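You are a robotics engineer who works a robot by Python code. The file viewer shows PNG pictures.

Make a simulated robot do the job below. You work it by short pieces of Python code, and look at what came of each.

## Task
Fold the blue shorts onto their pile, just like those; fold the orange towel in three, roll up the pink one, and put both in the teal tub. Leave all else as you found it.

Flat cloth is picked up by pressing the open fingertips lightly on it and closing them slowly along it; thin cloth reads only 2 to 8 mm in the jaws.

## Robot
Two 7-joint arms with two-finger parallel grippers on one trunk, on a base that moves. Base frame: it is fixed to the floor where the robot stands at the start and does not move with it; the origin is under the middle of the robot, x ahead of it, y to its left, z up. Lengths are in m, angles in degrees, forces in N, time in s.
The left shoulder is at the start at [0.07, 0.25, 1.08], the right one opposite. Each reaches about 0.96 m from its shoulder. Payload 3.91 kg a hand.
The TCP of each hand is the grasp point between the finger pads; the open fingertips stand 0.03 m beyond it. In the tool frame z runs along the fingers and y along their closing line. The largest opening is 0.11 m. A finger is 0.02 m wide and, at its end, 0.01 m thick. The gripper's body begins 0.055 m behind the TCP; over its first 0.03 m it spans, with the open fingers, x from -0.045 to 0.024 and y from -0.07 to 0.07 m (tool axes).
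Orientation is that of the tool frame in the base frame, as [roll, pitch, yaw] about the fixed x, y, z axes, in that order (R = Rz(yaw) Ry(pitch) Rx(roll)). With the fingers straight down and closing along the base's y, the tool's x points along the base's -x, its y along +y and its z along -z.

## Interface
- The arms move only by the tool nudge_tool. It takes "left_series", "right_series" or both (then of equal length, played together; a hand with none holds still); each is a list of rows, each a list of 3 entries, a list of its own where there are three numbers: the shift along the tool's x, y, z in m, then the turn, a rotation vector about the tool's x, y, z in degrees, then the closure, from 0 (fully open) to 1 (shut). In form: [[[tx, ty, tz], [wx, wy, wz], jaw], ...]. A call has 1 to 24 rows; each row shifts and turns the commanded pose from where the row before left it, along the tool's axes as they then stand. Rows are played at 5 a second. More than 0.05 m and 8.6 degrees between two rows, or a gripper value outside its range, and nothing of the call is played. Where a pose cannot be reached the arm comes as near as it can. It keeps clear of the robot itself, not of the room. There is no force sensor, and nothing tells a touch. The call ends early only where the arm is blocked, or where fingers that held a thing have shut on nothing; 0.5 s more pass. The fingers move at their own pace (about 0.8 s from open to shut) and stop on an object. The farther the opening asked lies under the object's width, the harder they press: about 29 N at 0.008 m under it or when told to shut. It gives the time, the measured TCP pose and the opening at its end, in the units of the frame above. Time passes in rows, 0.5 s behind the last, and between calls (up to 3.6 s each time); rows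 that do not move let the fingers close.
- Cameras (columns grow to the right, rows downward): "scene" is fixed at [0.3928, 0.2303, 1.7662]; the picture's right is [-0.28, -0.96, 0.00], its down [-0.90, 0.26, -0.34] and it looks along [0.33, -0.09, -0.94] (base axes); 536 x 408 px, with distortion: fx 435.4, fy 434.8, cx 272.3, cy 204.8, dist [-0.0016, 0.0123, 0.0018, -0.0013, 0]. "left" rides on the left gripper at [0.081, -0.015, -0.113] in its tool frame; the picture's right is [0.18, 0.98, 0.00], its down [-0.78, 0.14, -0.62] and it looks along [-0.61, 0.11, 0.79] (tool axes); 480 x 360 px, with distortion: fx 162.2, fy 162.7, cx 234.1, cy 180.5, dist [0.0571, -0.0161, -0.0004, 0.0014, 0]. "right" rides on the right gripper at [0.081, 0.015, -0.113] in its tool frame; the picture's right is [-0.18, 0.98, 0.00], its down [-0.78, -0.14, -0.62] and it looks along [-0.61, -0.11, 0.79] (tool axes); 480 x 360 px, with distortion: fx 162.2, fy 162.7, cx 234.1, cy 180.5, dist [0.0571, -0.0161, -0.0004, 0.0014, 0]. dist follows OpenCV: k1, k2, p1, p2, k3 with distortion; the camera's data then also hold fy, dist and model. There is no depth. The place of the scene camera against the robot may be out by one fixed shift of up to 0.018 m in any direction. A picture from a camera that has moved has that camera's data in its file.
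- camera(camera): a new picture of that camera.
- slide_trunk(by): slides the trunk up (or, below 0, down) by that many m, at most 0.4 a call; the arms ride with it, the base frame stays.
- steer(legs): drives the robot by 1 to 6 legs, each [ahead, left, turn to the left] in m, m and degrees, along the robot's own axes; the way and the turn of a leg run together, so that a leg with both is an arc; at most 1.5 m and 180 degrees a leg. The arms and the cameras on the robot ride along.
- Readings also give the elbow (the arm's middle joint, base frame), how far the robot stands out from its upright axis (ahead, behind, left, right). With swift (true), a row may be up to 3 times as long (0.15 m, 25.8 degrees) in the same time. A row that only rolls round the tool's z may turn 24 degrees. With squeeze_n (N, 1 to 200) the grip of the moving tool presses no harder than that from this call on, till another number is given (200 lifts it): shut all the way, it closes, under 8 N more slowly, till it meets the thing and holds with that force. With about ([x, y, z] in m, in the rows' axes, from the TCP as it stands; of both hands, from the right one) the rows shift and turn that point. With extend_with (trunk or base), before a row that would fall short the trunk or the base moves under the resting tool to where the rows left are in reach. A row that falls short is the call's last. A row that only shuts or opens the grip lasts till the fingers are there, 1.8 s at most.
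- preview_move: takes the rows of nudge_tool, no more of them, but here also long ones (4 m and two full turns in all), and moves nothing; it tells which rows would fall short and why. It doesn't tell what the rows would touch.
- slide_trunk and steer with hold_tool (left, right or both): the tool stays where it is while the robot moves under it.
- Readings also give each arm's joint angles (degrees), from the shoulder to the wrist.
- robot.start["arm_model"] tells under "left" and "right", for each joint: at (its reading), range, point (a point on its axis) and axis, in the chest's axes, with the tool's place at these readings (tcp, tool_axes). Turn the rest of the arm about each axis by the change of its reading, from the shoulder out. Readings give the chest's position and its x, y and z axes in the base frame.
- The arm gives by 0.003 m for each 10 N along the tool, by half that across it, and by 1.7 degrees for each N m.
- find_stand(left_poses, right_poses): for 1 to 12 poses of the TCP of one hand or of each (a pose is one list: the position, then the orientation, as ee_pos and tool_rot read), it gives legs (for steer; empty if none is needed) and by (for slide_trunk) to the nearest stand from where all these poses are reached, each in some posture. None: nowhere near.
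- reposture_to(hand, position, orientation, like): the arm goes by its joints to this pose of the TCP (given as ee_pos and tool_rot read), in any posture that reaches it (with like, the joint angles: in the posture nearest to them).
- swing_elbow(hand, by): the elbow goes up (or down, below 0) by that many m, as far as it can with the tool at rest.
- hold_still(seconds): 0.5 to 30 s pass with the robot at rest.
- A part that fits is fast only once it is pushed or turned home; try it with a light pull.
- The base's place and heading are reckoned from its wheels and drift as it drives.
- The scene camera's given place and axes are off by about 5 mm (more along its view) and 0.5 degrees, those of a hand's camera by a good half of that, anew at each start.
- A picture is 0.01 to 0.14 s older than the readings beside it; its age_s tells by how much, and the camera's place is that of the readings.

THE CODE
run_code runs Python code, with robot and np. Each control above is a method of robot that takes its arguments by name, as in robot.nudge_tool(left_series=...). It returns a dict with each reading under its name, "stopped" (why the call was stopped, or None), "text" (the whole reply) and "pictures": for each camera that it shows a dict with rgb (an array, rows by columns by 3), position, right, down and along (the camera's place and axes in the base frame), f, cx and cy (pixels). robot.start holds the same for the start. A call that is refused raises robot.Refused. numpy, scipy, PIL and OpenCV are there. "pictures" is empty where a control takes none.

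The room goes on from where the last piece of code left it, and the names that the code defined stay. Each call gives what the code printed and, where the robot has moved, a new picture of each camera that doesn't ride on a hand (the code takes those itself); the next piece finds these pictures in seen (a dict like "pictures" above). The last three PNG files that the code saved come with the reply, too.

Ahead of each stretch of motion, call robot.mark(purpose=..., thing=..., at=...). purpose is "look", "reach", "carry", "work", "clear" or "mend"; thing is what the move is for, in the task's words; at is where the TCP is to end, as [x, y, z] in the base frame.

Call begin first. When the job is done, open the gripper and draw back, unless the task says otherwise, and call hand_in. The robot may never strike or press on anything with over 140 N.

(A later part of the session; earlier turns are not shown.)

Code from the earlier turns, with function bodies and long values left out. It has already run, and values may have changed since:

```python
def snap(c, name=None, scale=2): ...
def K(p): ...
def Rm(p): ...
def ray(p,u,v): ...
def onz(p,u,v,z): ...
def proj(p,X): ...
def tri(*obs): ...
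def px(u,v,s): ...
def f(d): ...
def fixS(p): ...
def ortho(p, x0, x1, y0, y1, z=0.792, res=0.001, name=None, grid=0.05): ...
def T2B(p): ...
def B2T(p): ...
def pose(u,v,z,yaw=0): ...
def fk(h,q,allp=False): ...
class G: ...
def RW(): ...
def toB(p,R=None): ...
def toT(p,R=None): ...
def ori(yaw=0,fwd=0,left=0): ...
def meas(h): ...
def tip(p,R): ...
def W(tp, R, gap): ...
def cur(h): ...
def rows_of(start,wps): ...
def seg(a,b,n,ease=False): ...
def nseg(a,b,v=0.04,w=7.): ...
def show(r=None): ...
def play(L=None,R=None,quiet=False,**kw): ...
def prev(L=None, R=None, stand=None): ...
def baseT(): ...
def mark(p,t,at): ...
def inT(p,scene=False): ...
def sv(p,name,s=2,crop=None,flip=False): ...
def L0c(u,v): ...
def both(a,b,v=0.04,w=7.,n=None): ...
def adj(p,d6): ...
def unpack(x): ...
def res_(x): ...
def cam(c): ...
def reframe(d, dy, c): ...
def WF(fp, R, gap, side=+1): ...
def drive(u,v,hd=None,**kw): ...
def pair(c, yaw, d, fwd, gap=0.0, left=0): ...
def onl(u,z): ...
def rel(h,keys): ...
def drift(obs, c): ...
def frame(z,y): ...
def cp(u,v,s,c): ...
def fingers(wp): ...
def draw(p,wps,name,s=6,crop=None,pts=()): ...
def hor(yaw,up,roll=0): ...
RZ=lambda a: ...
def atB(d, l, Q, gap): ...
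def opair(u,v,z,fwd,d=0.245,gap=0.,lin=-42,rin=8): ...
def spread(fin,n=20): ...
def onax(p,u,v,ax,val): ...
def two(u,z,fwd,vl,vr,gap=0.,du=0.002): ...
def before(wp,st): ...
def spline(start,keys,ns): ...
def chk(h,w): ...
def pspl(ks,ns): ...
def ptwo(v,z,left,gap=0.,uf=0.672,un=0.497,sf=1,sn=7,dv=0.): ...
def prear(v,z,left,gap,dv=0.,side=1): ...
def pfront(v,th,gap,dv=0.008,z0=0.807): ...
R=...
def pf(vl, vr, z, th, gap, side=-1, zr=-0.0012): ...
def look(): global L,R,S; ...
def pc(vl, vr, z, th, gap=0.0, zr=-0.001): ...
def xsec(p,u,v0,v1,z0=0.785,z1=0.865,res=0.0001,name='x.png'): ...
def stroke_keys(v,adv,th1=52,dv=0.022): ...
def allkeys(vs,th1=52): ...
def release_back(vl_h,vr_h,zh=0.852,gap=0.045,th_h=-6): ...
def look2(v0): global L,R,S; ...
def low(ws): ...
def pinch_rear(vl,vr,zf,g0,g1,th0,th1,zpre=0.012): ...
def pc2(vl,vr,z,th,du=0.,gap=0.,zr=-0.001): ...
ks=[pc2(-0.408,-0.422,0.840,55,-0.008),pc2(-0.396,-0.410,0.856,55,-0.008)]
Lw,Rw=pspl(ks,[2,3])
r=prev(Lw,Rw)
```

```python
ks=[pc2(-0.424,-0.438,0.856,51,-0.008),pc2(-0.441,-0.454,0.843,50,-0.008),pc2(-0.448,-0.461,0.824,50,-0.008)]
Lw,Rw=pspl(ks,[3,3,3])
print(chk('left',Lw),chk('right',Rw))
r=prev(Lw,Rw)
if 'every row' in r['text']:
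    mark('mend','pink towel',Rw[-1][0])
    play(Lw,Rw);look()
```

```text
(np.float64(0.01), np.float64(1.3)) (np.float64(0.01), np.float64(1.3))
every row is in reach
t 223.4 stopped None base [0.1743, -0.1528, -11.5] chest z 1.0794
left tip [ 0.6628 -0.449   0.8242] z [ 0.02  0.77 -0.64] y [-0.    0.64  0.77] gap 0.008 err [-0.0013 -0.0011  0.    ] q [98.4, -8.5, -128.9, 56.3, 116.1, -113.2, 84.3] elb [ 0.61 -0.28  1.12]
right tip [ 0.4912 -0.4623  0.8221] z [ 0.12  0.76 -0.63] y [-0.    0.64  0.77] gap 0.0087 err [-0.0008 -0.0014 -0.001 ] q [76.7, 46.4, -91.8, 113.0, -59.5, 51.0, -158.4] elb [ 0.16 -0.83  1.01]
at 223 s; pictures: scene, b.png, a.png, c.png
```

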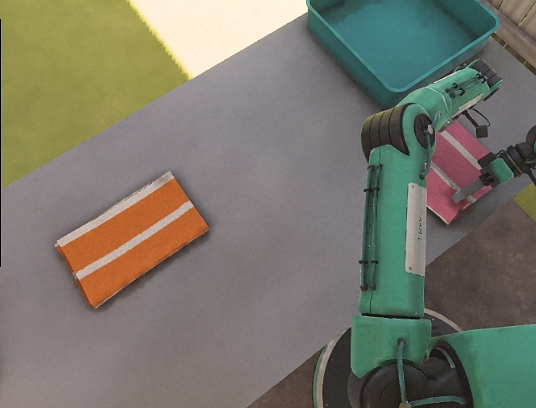

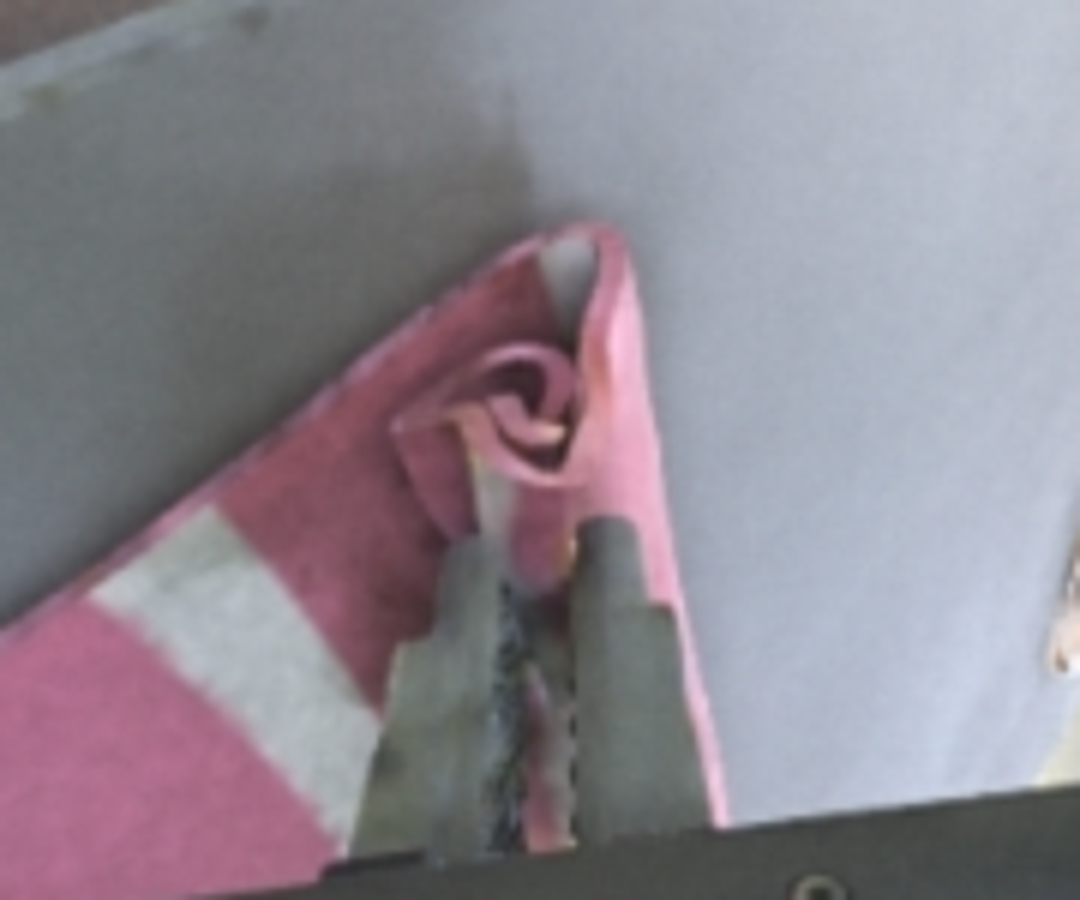

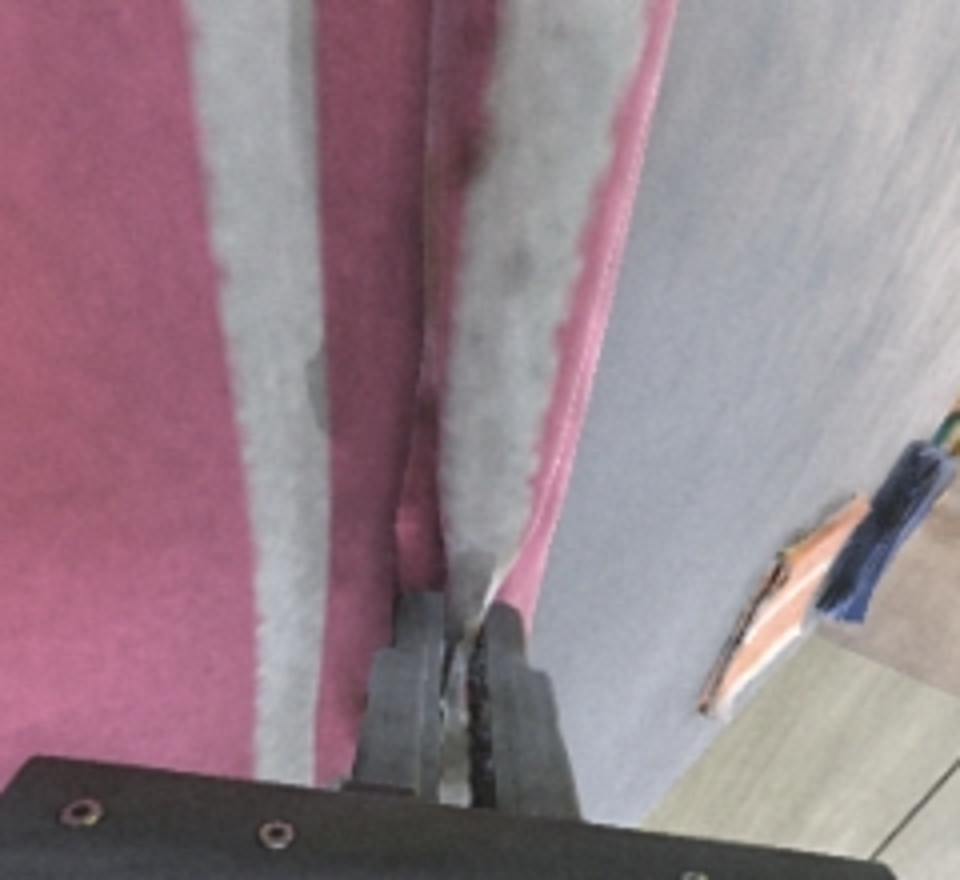

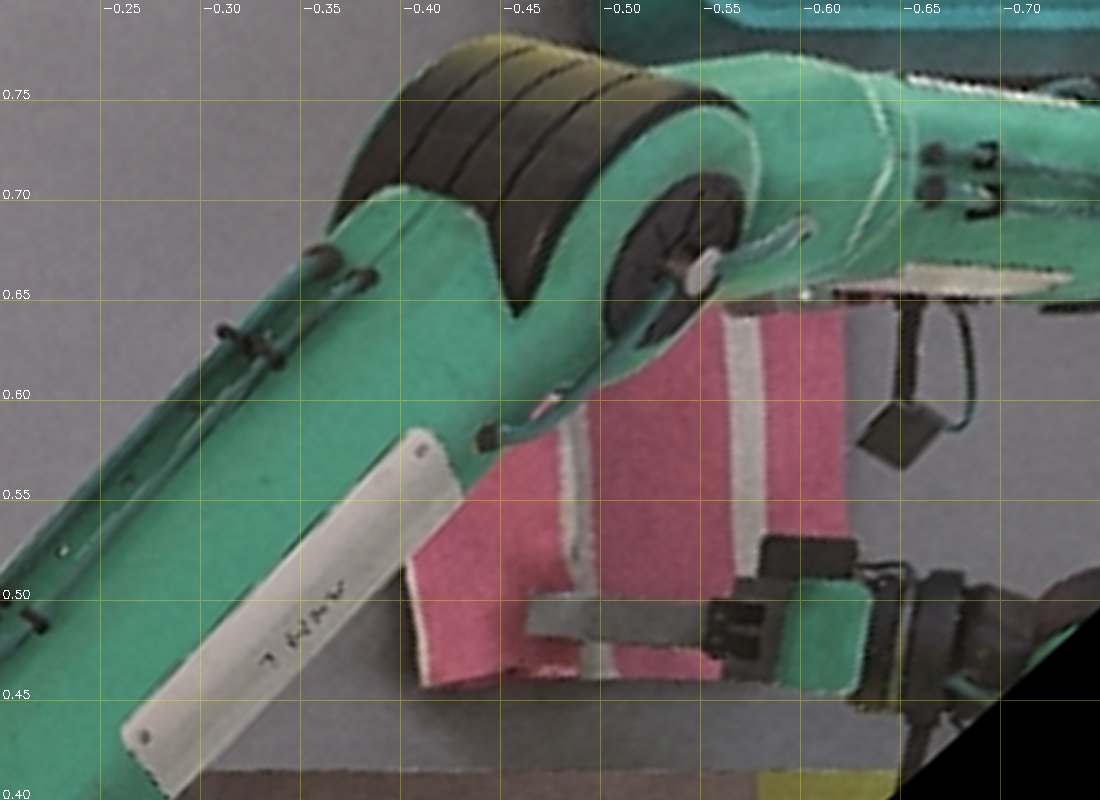

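```python
ks=[pc2(-0.457,-0.470,0.831,48,-0.008),pc2(-0.476,-0.489,0.826,46,-0.008)]
Lw,Rw=pspl(ks,[2,3])
print(chk('left',Lw),chk('right',Rw))
r=prev(Lw,Rw)
if 'every row' in r['text']:
    mark('mend','pink towel',Rw[-1][0])
    play(Lw,Rw);look()
```

```text
(np.float64(0.007), np.float64(1.0)) (np.float64(0.007), np.float64(1.0))
every row is in reach
t 224.8 stopped None base [0.1743, -0.1528, -11.5] chest z 1.0784
left tip [ 0.663  -0.4771  0.8263] z [ 0.02  0.73 -0.69] y [-0.    0.69  0.73] gap 0.008 err [-0.0011 -0.0014  0.0001] q [97.7, -10.6, -127.1, 51.3, 115.4, -112.3, 82.8] elb [ 0.6  -0.3   1.12]
right tip [ 0.4913 -0.4901  0.8242] z [ 0.12  0.72 -0.69] y [-0.    0.69  0.72] gap 0.0087 err [-0.0006 -0.0012 -0.0009] q [79.9, 47.9, -93.2, 112.3, -60.4, 53.9, -158.4] elb [ 0.15 -0.84  1.03]
at 225 s; pictures: scene, b.png, a.png, c.png
```

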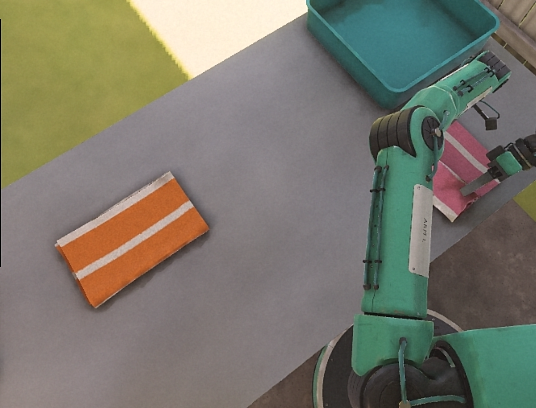

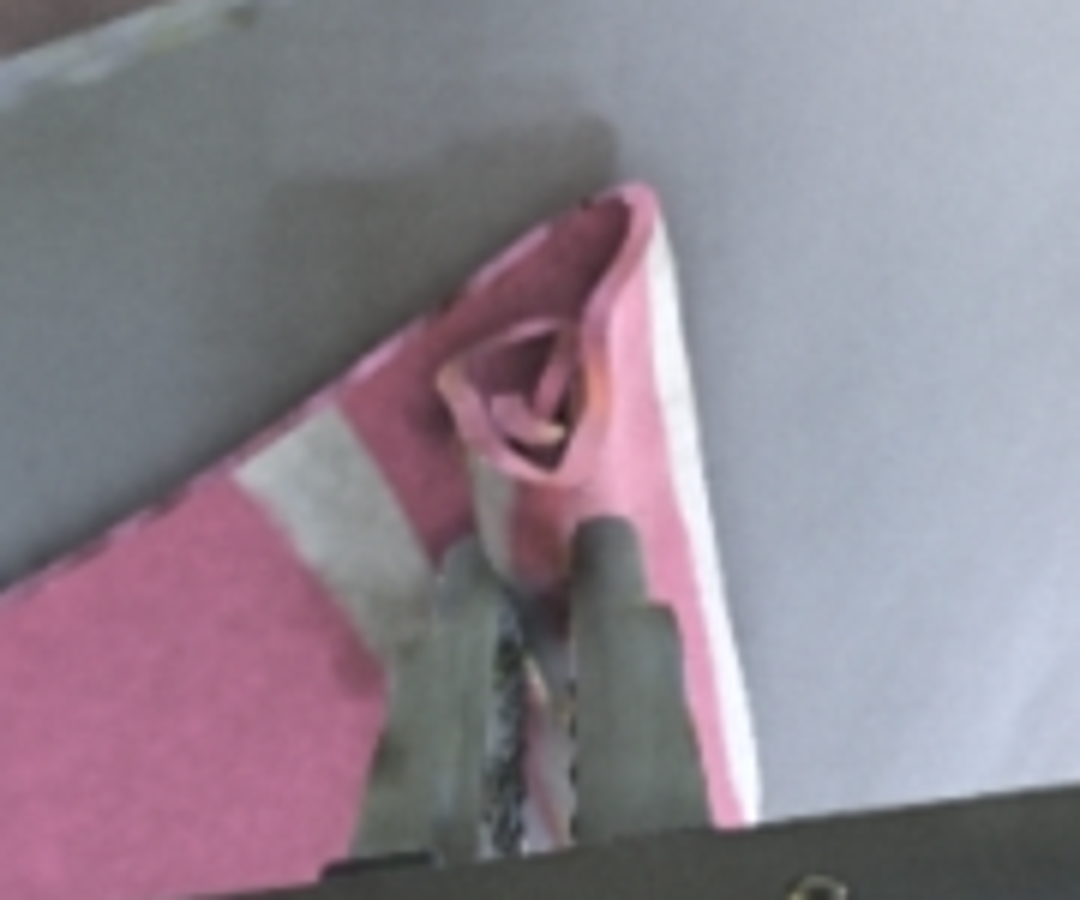

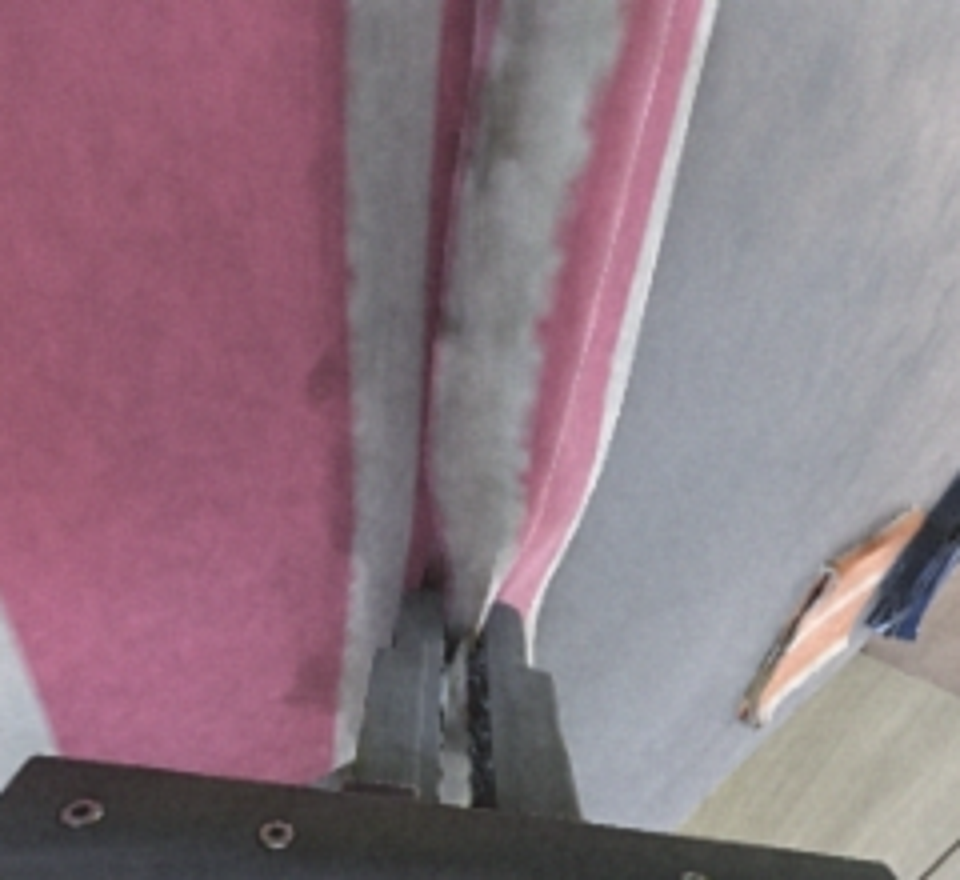

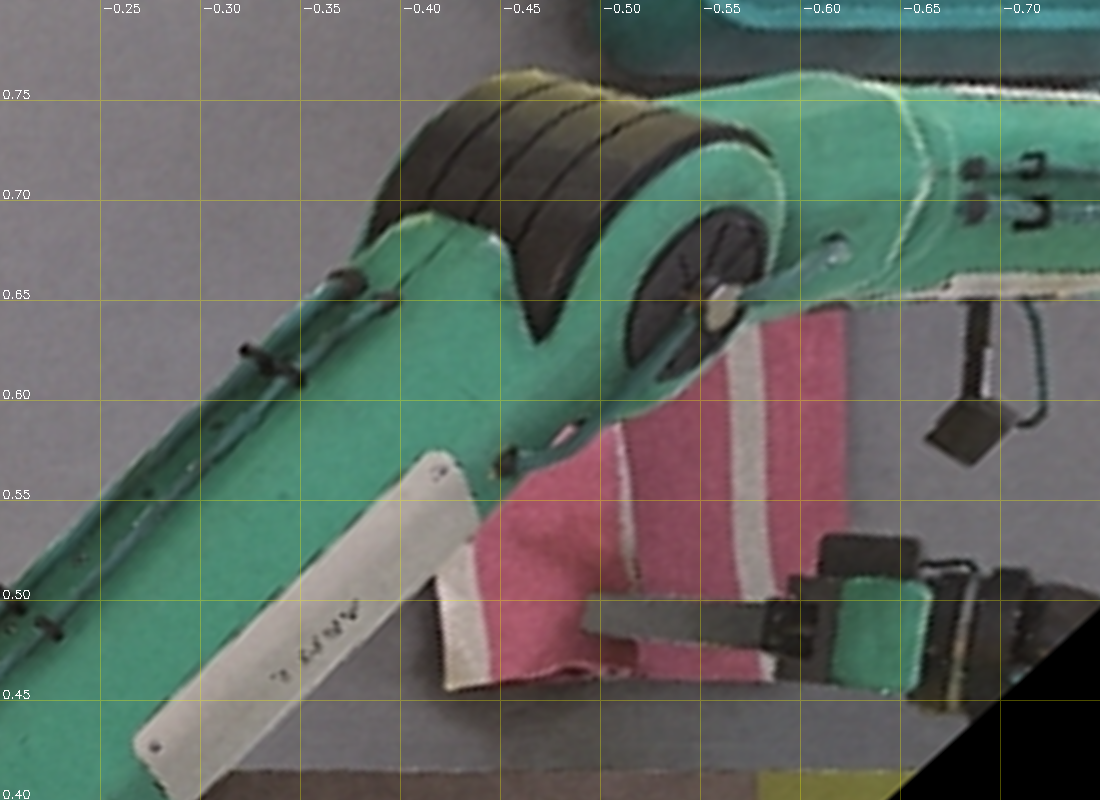

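```python
xsec(R,0.462,-0.52,-0.41,name='d.png')
ks=[pc2(-0.474,-0.487,0.845,47,-0.008),pc2(-0.436,-0.449,0.846,52,-0.008),pc2(-0.421,-0.434,0.837,54,-0.008),pc2(-0.426,-0.439,0.828,53,-0.008)]
Lw,Rw=pspl(ks,[2,3,2,2])
print(chk('left',Lw),chk('right',Rw))
r=prev(Lw,Rw)
if 'every row' in r['text']:
    mark('mend','pink towel',Rw[-1][0])
    play(Lw,Rw);look()
```

```text
(np.float64(0.015), np.float64(1.7)) (np.float64(0.015), np.float64(1.7))
every row is in reach
t 226.9 stopped None base [0.1743, -0.1528, -11.5] chest z 1.0778
left tip [ 0.663  -0.4268  0.8288] z [ 0.02  0.8  -0.6 ] y [0.  0.6 0.8] gap 0.008 err [-0.0011 -0.0009  0.0006] q [99.4, -6.3, -129.2, 60.5, 116.3, -114.5, 85.5] elb [ 0.62 -0.27  1.13]
right tip [ 0.4914 -0.4401  0.8269] z [ 0.12  0.79 -0.6 ] y [-0.01  0.6   0.8 ] gap 0.0087 err [-0.0005 -0.0012 -0.0001] q [76.5, 45.0, -92.1, 113.9, -58.0, 48.5, -158.0] elb [ 0.17 -0.83  1.01]
at 227 s; pictures: scene, b.png, a.png, c.png
```

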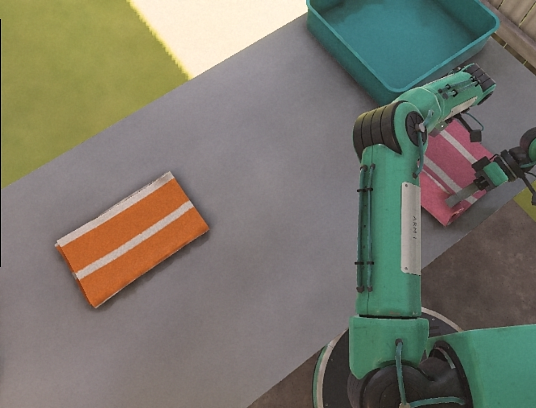

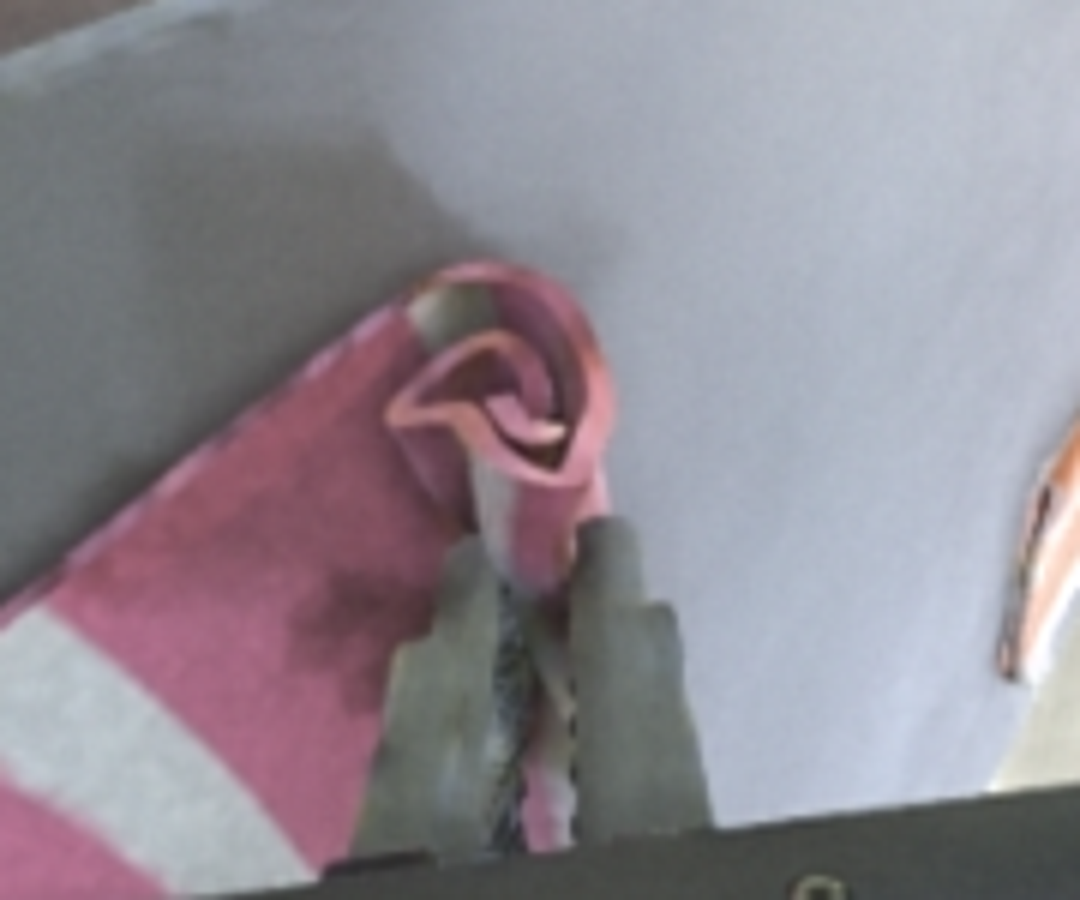

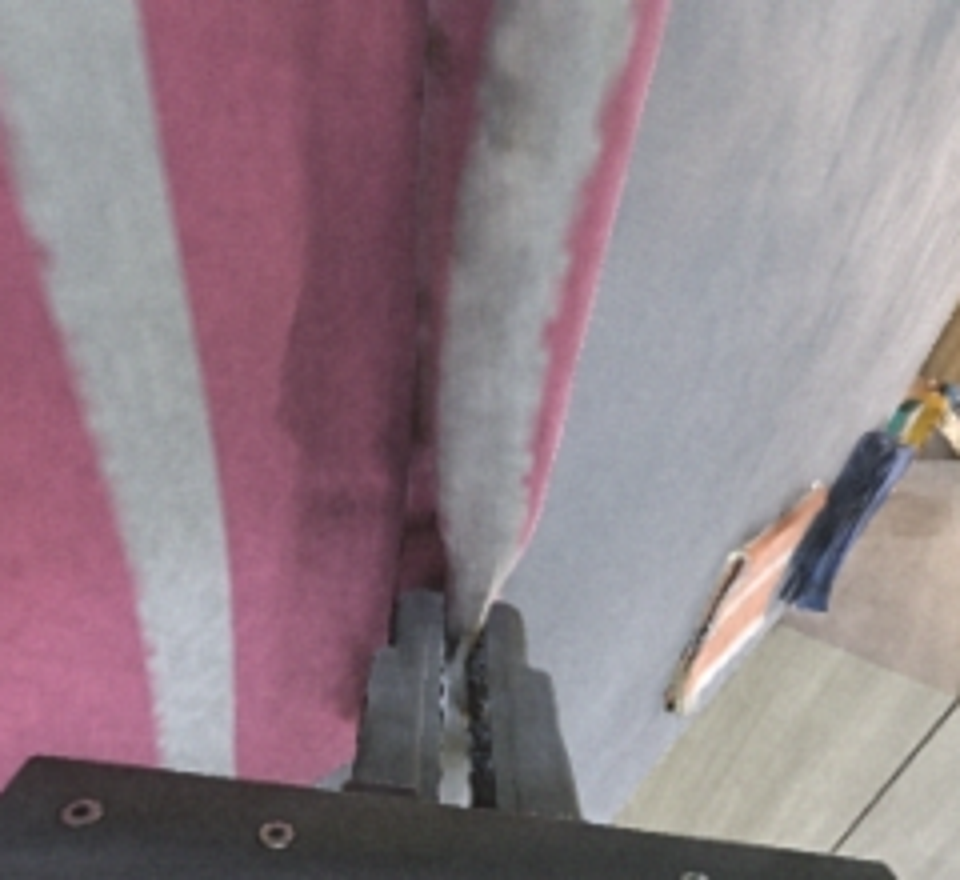

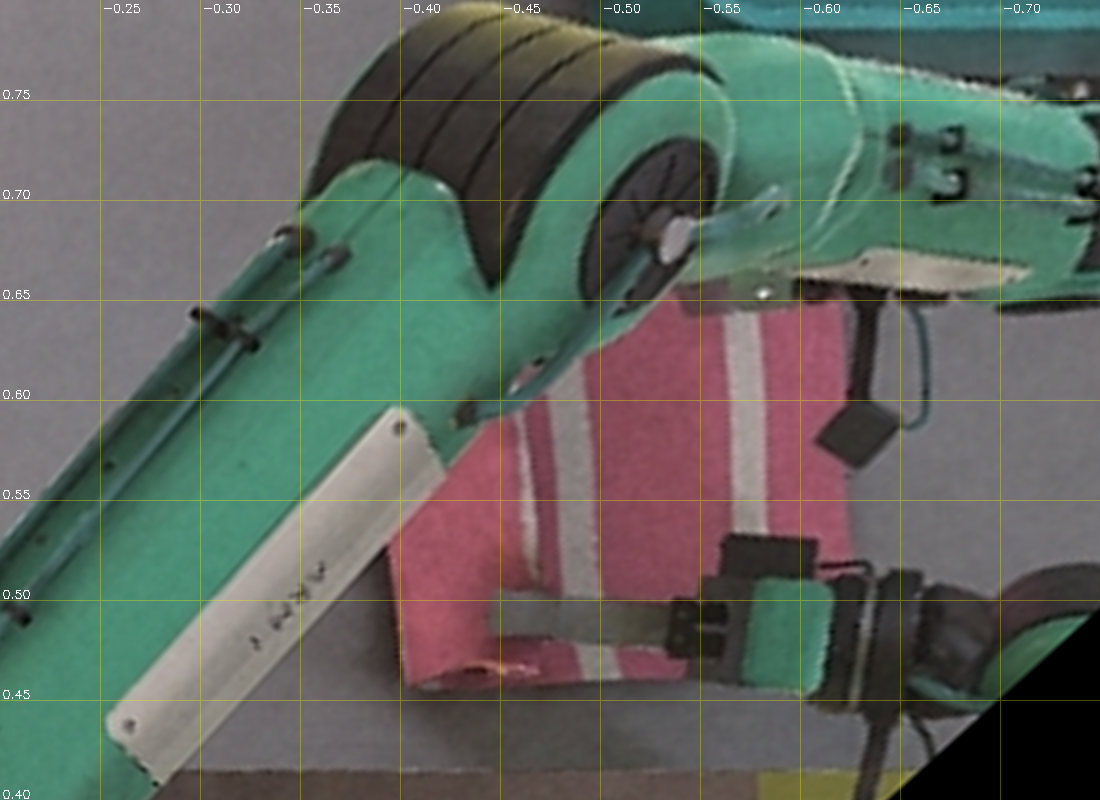

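```python
ks=[pc2(-0.439,-0.452,0.825,51,-0.008)]
Lw,Rw=pspl(ks,[2])
th=51;y=np.array([np.cos(np.radians(th)),np.sin(np.radians(th))])
fl=np.array([-0.439,0.825])-y*0.004;fr=np.array([-0.452,0.825])-y*0.004
def pf2(vl,vr,z,th,gap,du=0.,side=-1,zr=-0.0012):
    return WF([0.672+du,vl,z],ori(0,1,th),gap,side),WF([0.50+du,vr,z+zr],ori(0,7,th),gap,side)
ks=[pf2(fl[0],fr[0],fl[1]-0.004,th,0.024,-0.008),pf2(fl[0]-0.018,fr[0]-0.018,fl[1]+0.002,th-4,0.03,-0.008),pf2(fl[0]-0.022,fr[0]-0.022,0.852,th-24,0.034,-0.006),pf2(-0.402,-0.416,0.856,0,0.035,0.)]
Lw+=spline(Lw[-1],[k[0] for k in ks],[2,2,3,4]);Rw+=spline(Rw[-1],[k[1] for k in ks],[2,2,3,4])
print(chk('left',Lw),chk('right',Rw))
r=prev(Lw,Rw)
if 'every row' in r['text']:
    mark('reach','pink towel',Rw[-1][0])
    play(Lw,Rw);look2(-0.41);sv(R,'d.png',8,(140,70,290,200))
```

```text
(np.float64(0.025), np.float64(6.8)) (np.float64(0.025), np.float64(6.8))
every row is in reach
t 230.6 stopped None base [0.1742, -0.1528, -11.5] chest z 1.0789
left tip [ 0.6711 -0.3852  0.8562] z [ 0.02  0.   -1.  ] y [0. 1. 0.] gap 0.0357 err [-0.001  -0.0008  0.0002] q [112.6, 28.9, -119.4, 103.7, 104.5, -68.9, 97.5] elb [ 0.69 -0.04  1.21]
right tip [ 0.5001 -0.3985  0.8549] z [ 0.13 -0.   -0.99] y [0. 1. 0.] gap 0.0327 err [-0.0001 -0.      0.0001] q [106.1, 16.3, -105.9, 120.5, -89.5, 70.4, -107.4] elb [ 0.33 -0.72  1.18]
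at 231 s; pictures: scene, b.png, c.png, d.png
```

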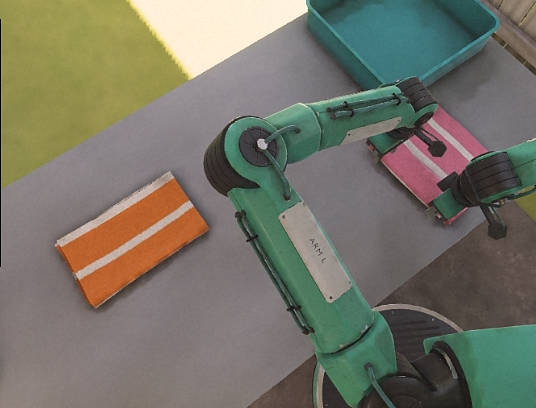

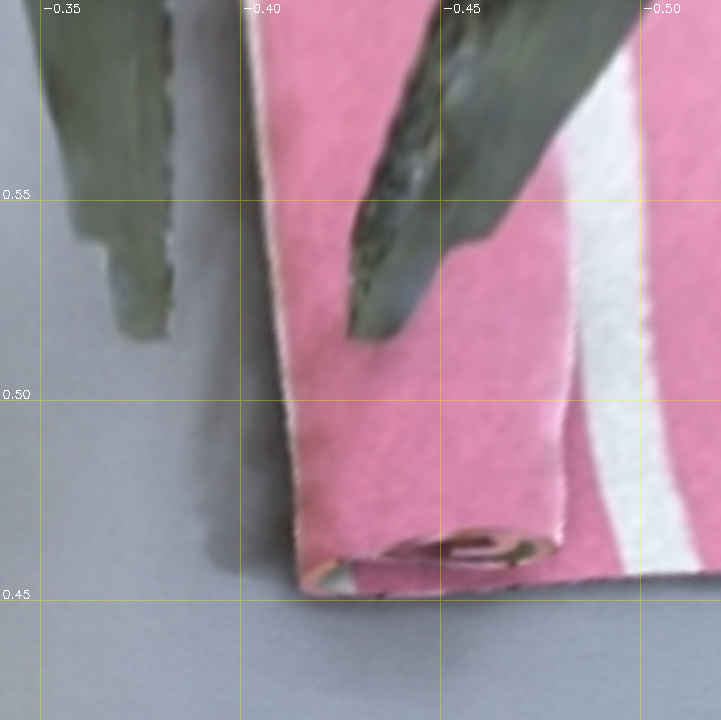

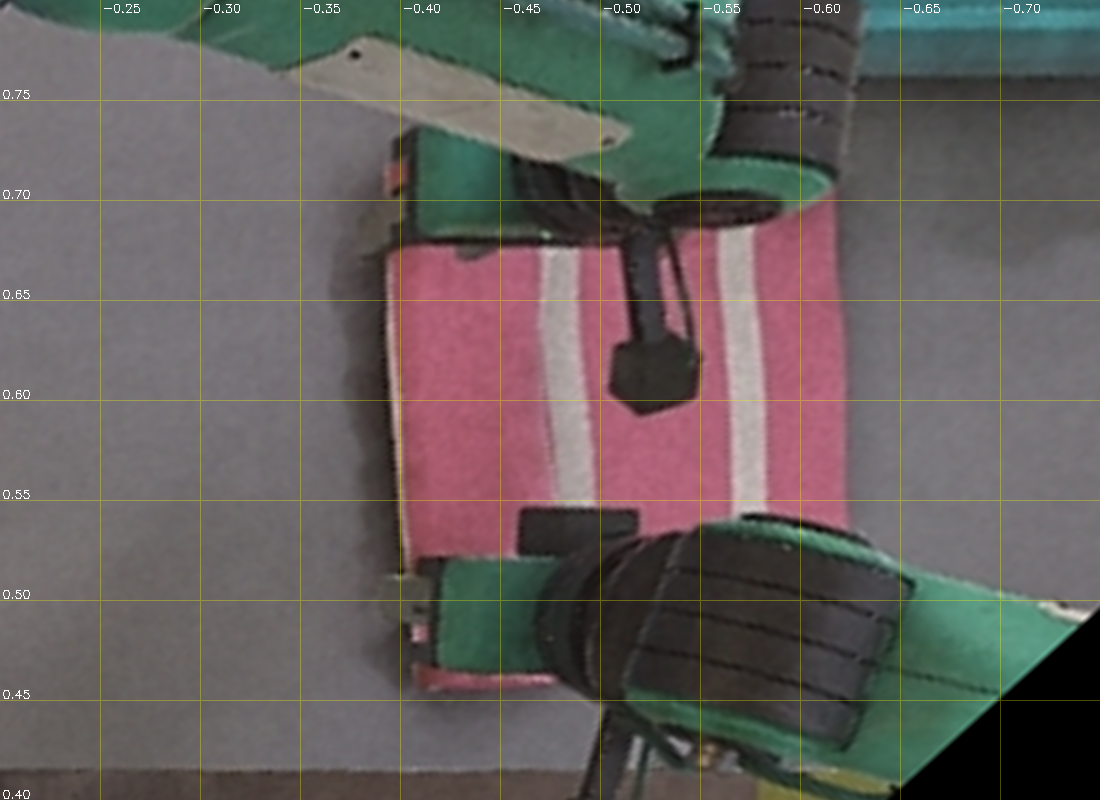

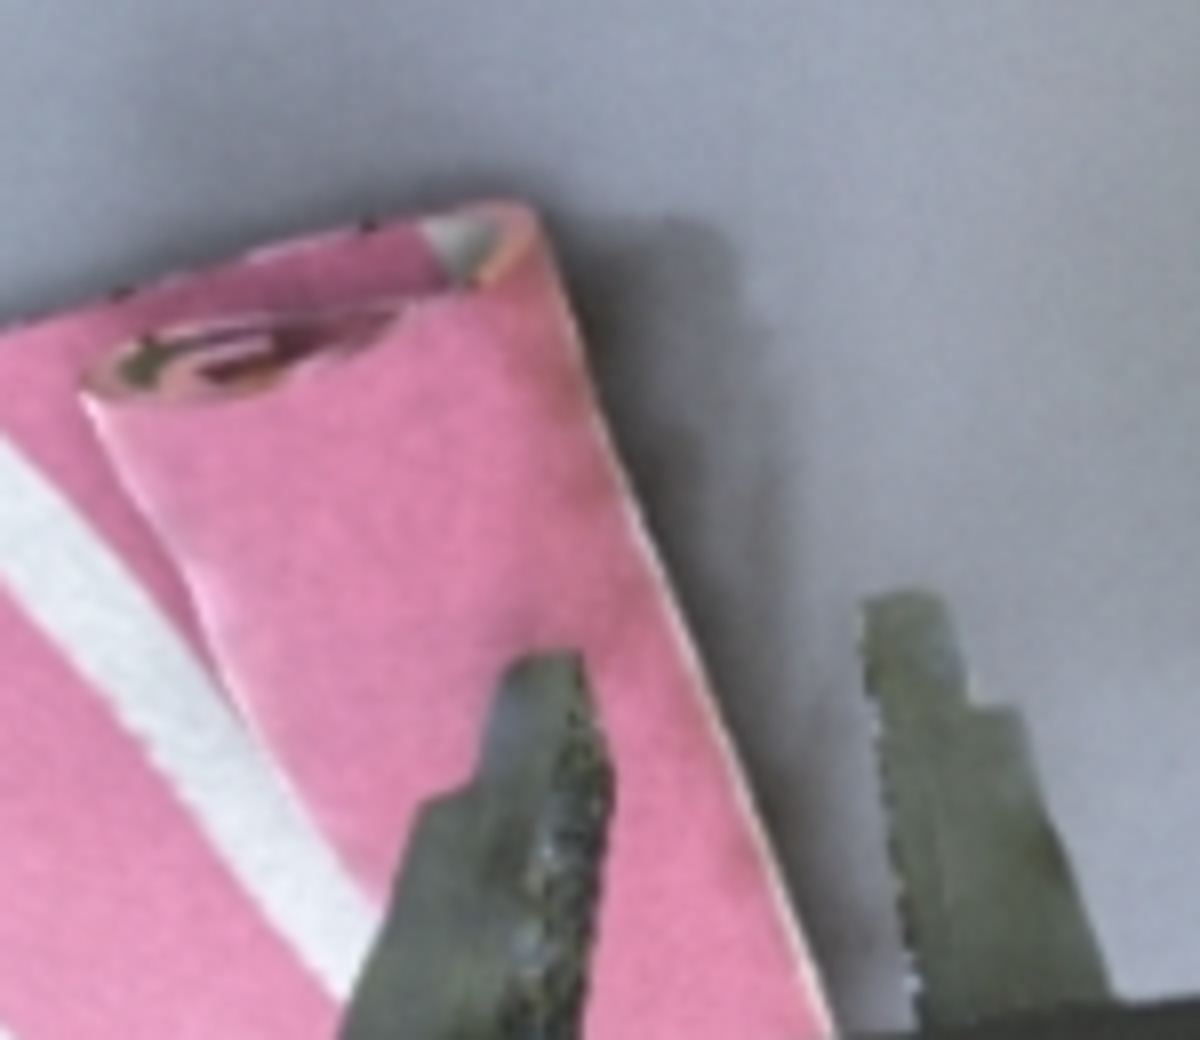

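```python
ks=[pf2(-0.421,-0.435,0.836,0,0.03),pf2(-0.428,-0.442,0.8225,0,0.03),pf2(-0.483,-0.497,0.8228,0,0.03)]
Lw,Rw=pspl(ks,[3,2,7])
print(chk('left',Lw),chk('right',Rw),low(Lw))
r=prev(Lw,Rw)
if 'every row' in r['text']:
    mark('work','pink towel',Rw[-1][0])
    play(Lw,Rw);look()
```

```text
(np.float64(0.011), np.float64(0.0)) (np.float64(0.011), np.float64(0.0)) [0.8501, 0.843, 0.8358, 0.8274, 0.8223, 0.8223, 0.8224, 0.8224, 0.8225, 0.8225, 0.8226, 0.8226]
every row is in reach
t 233.4 stopped None base [0.1743, -0.1528, -11.5] chest z 1.0792
left tip [ 0.6704 -0.4695  0.8228] z [ 0.02  0.   -1.  ] y [0. 1. 0.] gap 0.0315 err [-0.0016 -0.0016  0.    ] q [106.2, 17.4, -117.7, 90.3, 105.1, -68.3, 96.7] elb [ 0.68 -0.12  1.18]
right tip [ 0.4998 -0.4827  0.8217] z [ 0.13 -0.   -0.99] y [ 0.  1. -0.] gap 0.0296 err [-0.0003 -0.0007  0.0001] q [103.4, 27.1, -110.6, 120.5, -93.7, 68.2, -117.5] elb [ 0.28 -0.78  1.16]
at 233 s; pictures: scene, b.png, a.png, c.png
```

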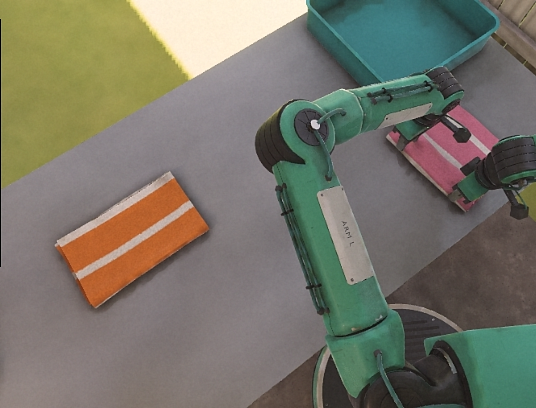

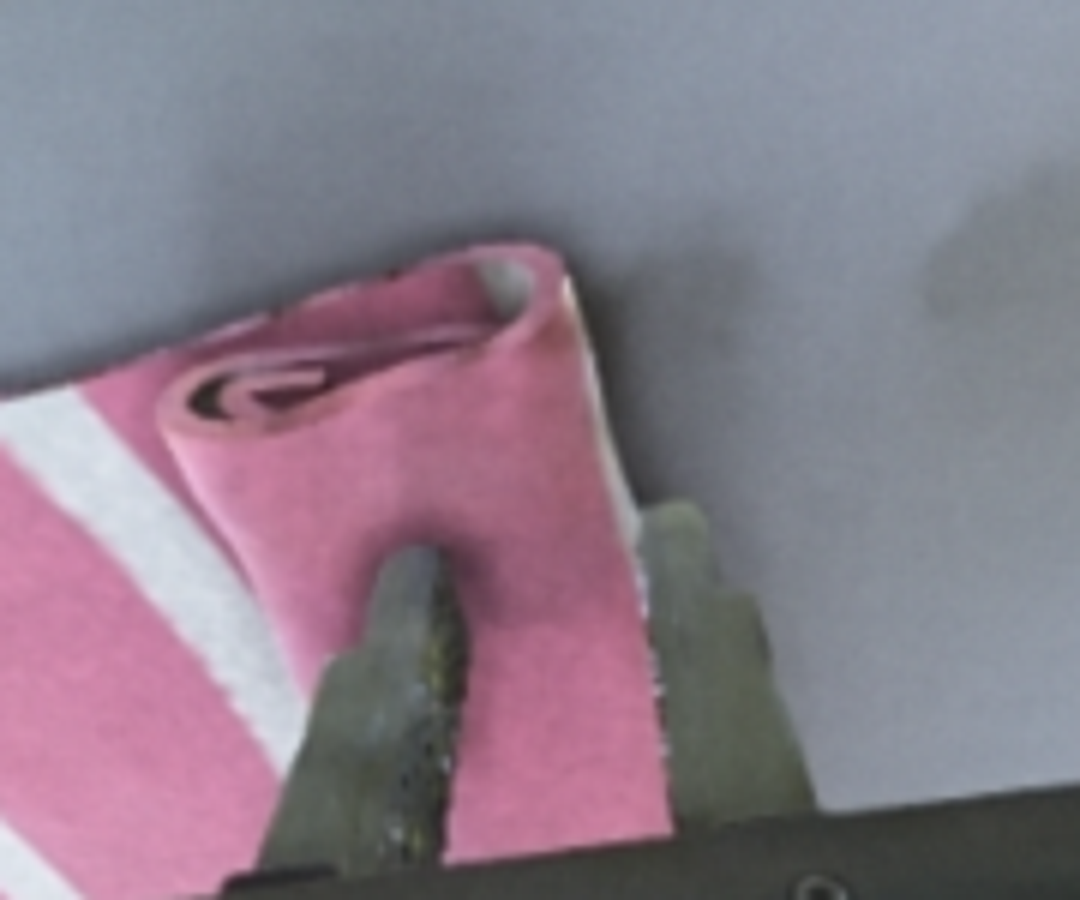

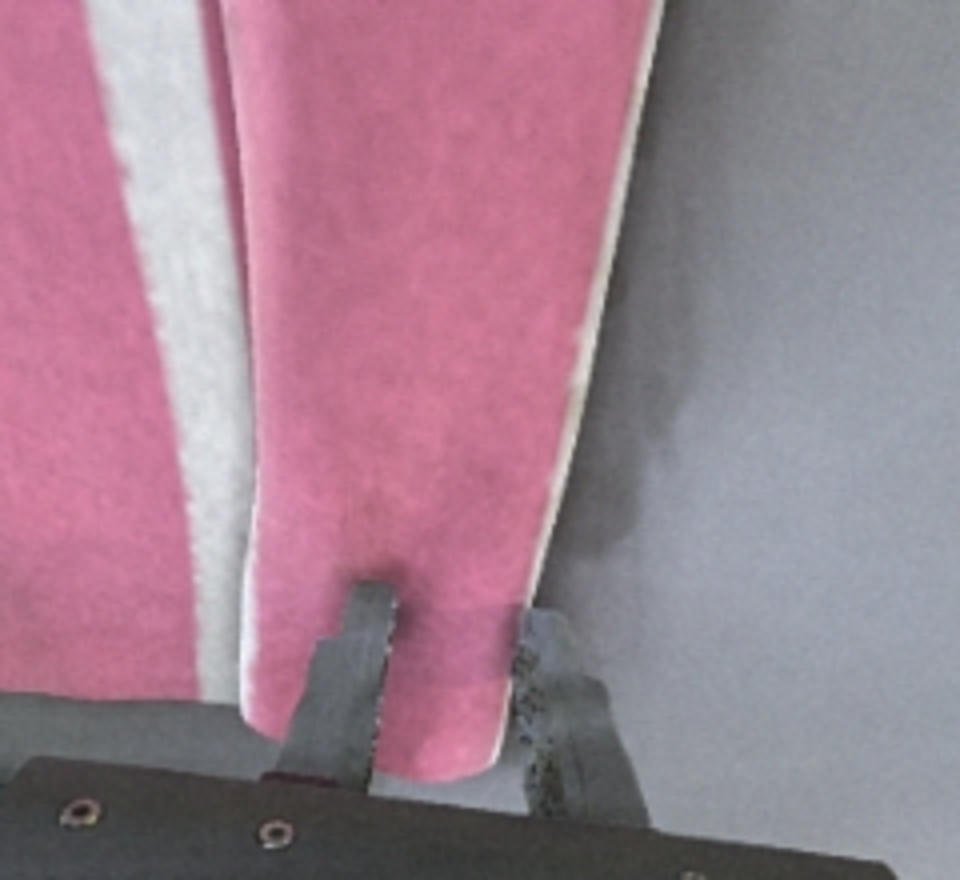

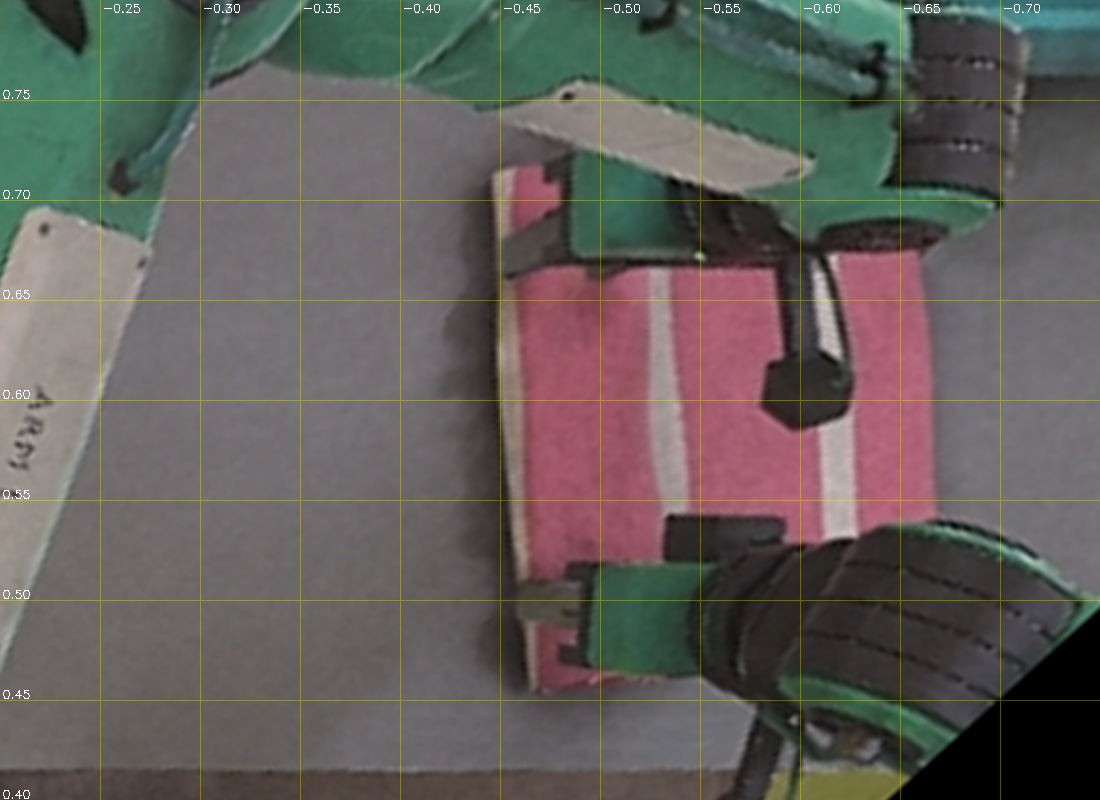

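```python
def pinch_path(vl,vr,zf,g0,g1,thmax,n=6,zlow=0.8013,du=0.):
    def th_for(g,z):
        # tilt that keeps the rear finger's outer tip edge at zlow
        return -min(thmax,np.degrees(np.arcsin(np.clip((z-zlow)/(g+0.01),0,1))))
    ks=[]
    for i in range(0,n+1):
        t=i/n;gp=g0+(g1-g0)*t;z=zf-0.001*t
        ks.append(pf2(vl,vr,z,th_for(gp,z),gp,du))
    return ks
ks=pinch_path(-0.484,-0.498,0.8195,0.046,0.019,34)
pre=[pf2(-0.4835,-0.4975,0.8215,-5,0.046)]
Lw,Rw=pspl(pre+ks[:1],[2,2])
Lw+=[k[0] for k in ks[1:]];Rw+=[k[1] for k in ks[1:]]
for w in (Lw,Rw): w+= [(w[-1][0],w[-1][1],1.0)]
print(chk('left',Lw),chk('right',Rw),low(Lw),low(Rw))
r=prev(Lw,Rw)
if 'every row' in r['text']:
    mark('reach','pink towel',Rw[-1][0])
    play(Lw,Rw);look()
```

```text
(np.float64(0.006), np.float64(7.0)) (np.float64(0.006), np.float64(7.0)) [0.82, 0.8164, 0.8085, 0.8011, 0.8011, 0.8011, 0.8011, 0.8011, 0.8012, 0.8021, 0.8075] [0.8177, 0.8142, 0.8063, 0.7989, 0.799, 0.799, 0.799, 0.799, 0.7991, 0.8001, 0.8054]
every row is in reach
t 236.7 stopped None base [0.1742, -0.1528, -11.5] chest z 1.0785
left tip [ 0.671  -0.4765  0.8141] z [ 0.02 -0.56 -0.83] y [ 0.    0.83 -0.56] gap 0.0072 err [-0.0009 -0.0004  0.0009] q [101.4, 34.1, -116.9, 106.5, 82.1, -35.2, 107.6] elb [ 0.7  -0.01  1.14]
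right tip [ 0.5004 -0.4895  0.8123] z [ 0.12 -0.55 -0.82] y [-0.    0.83 -0.56] gap 0.0068 err [0.0003 0.0005 0.0003] q [108.5, 5.4, -120.2, 117.8, -100.4, 88.4, -102.0] elb [ 0.37 -0.66  1.2 ]
at 237 s; pictures: scene, b.png, a.png, c.png
```

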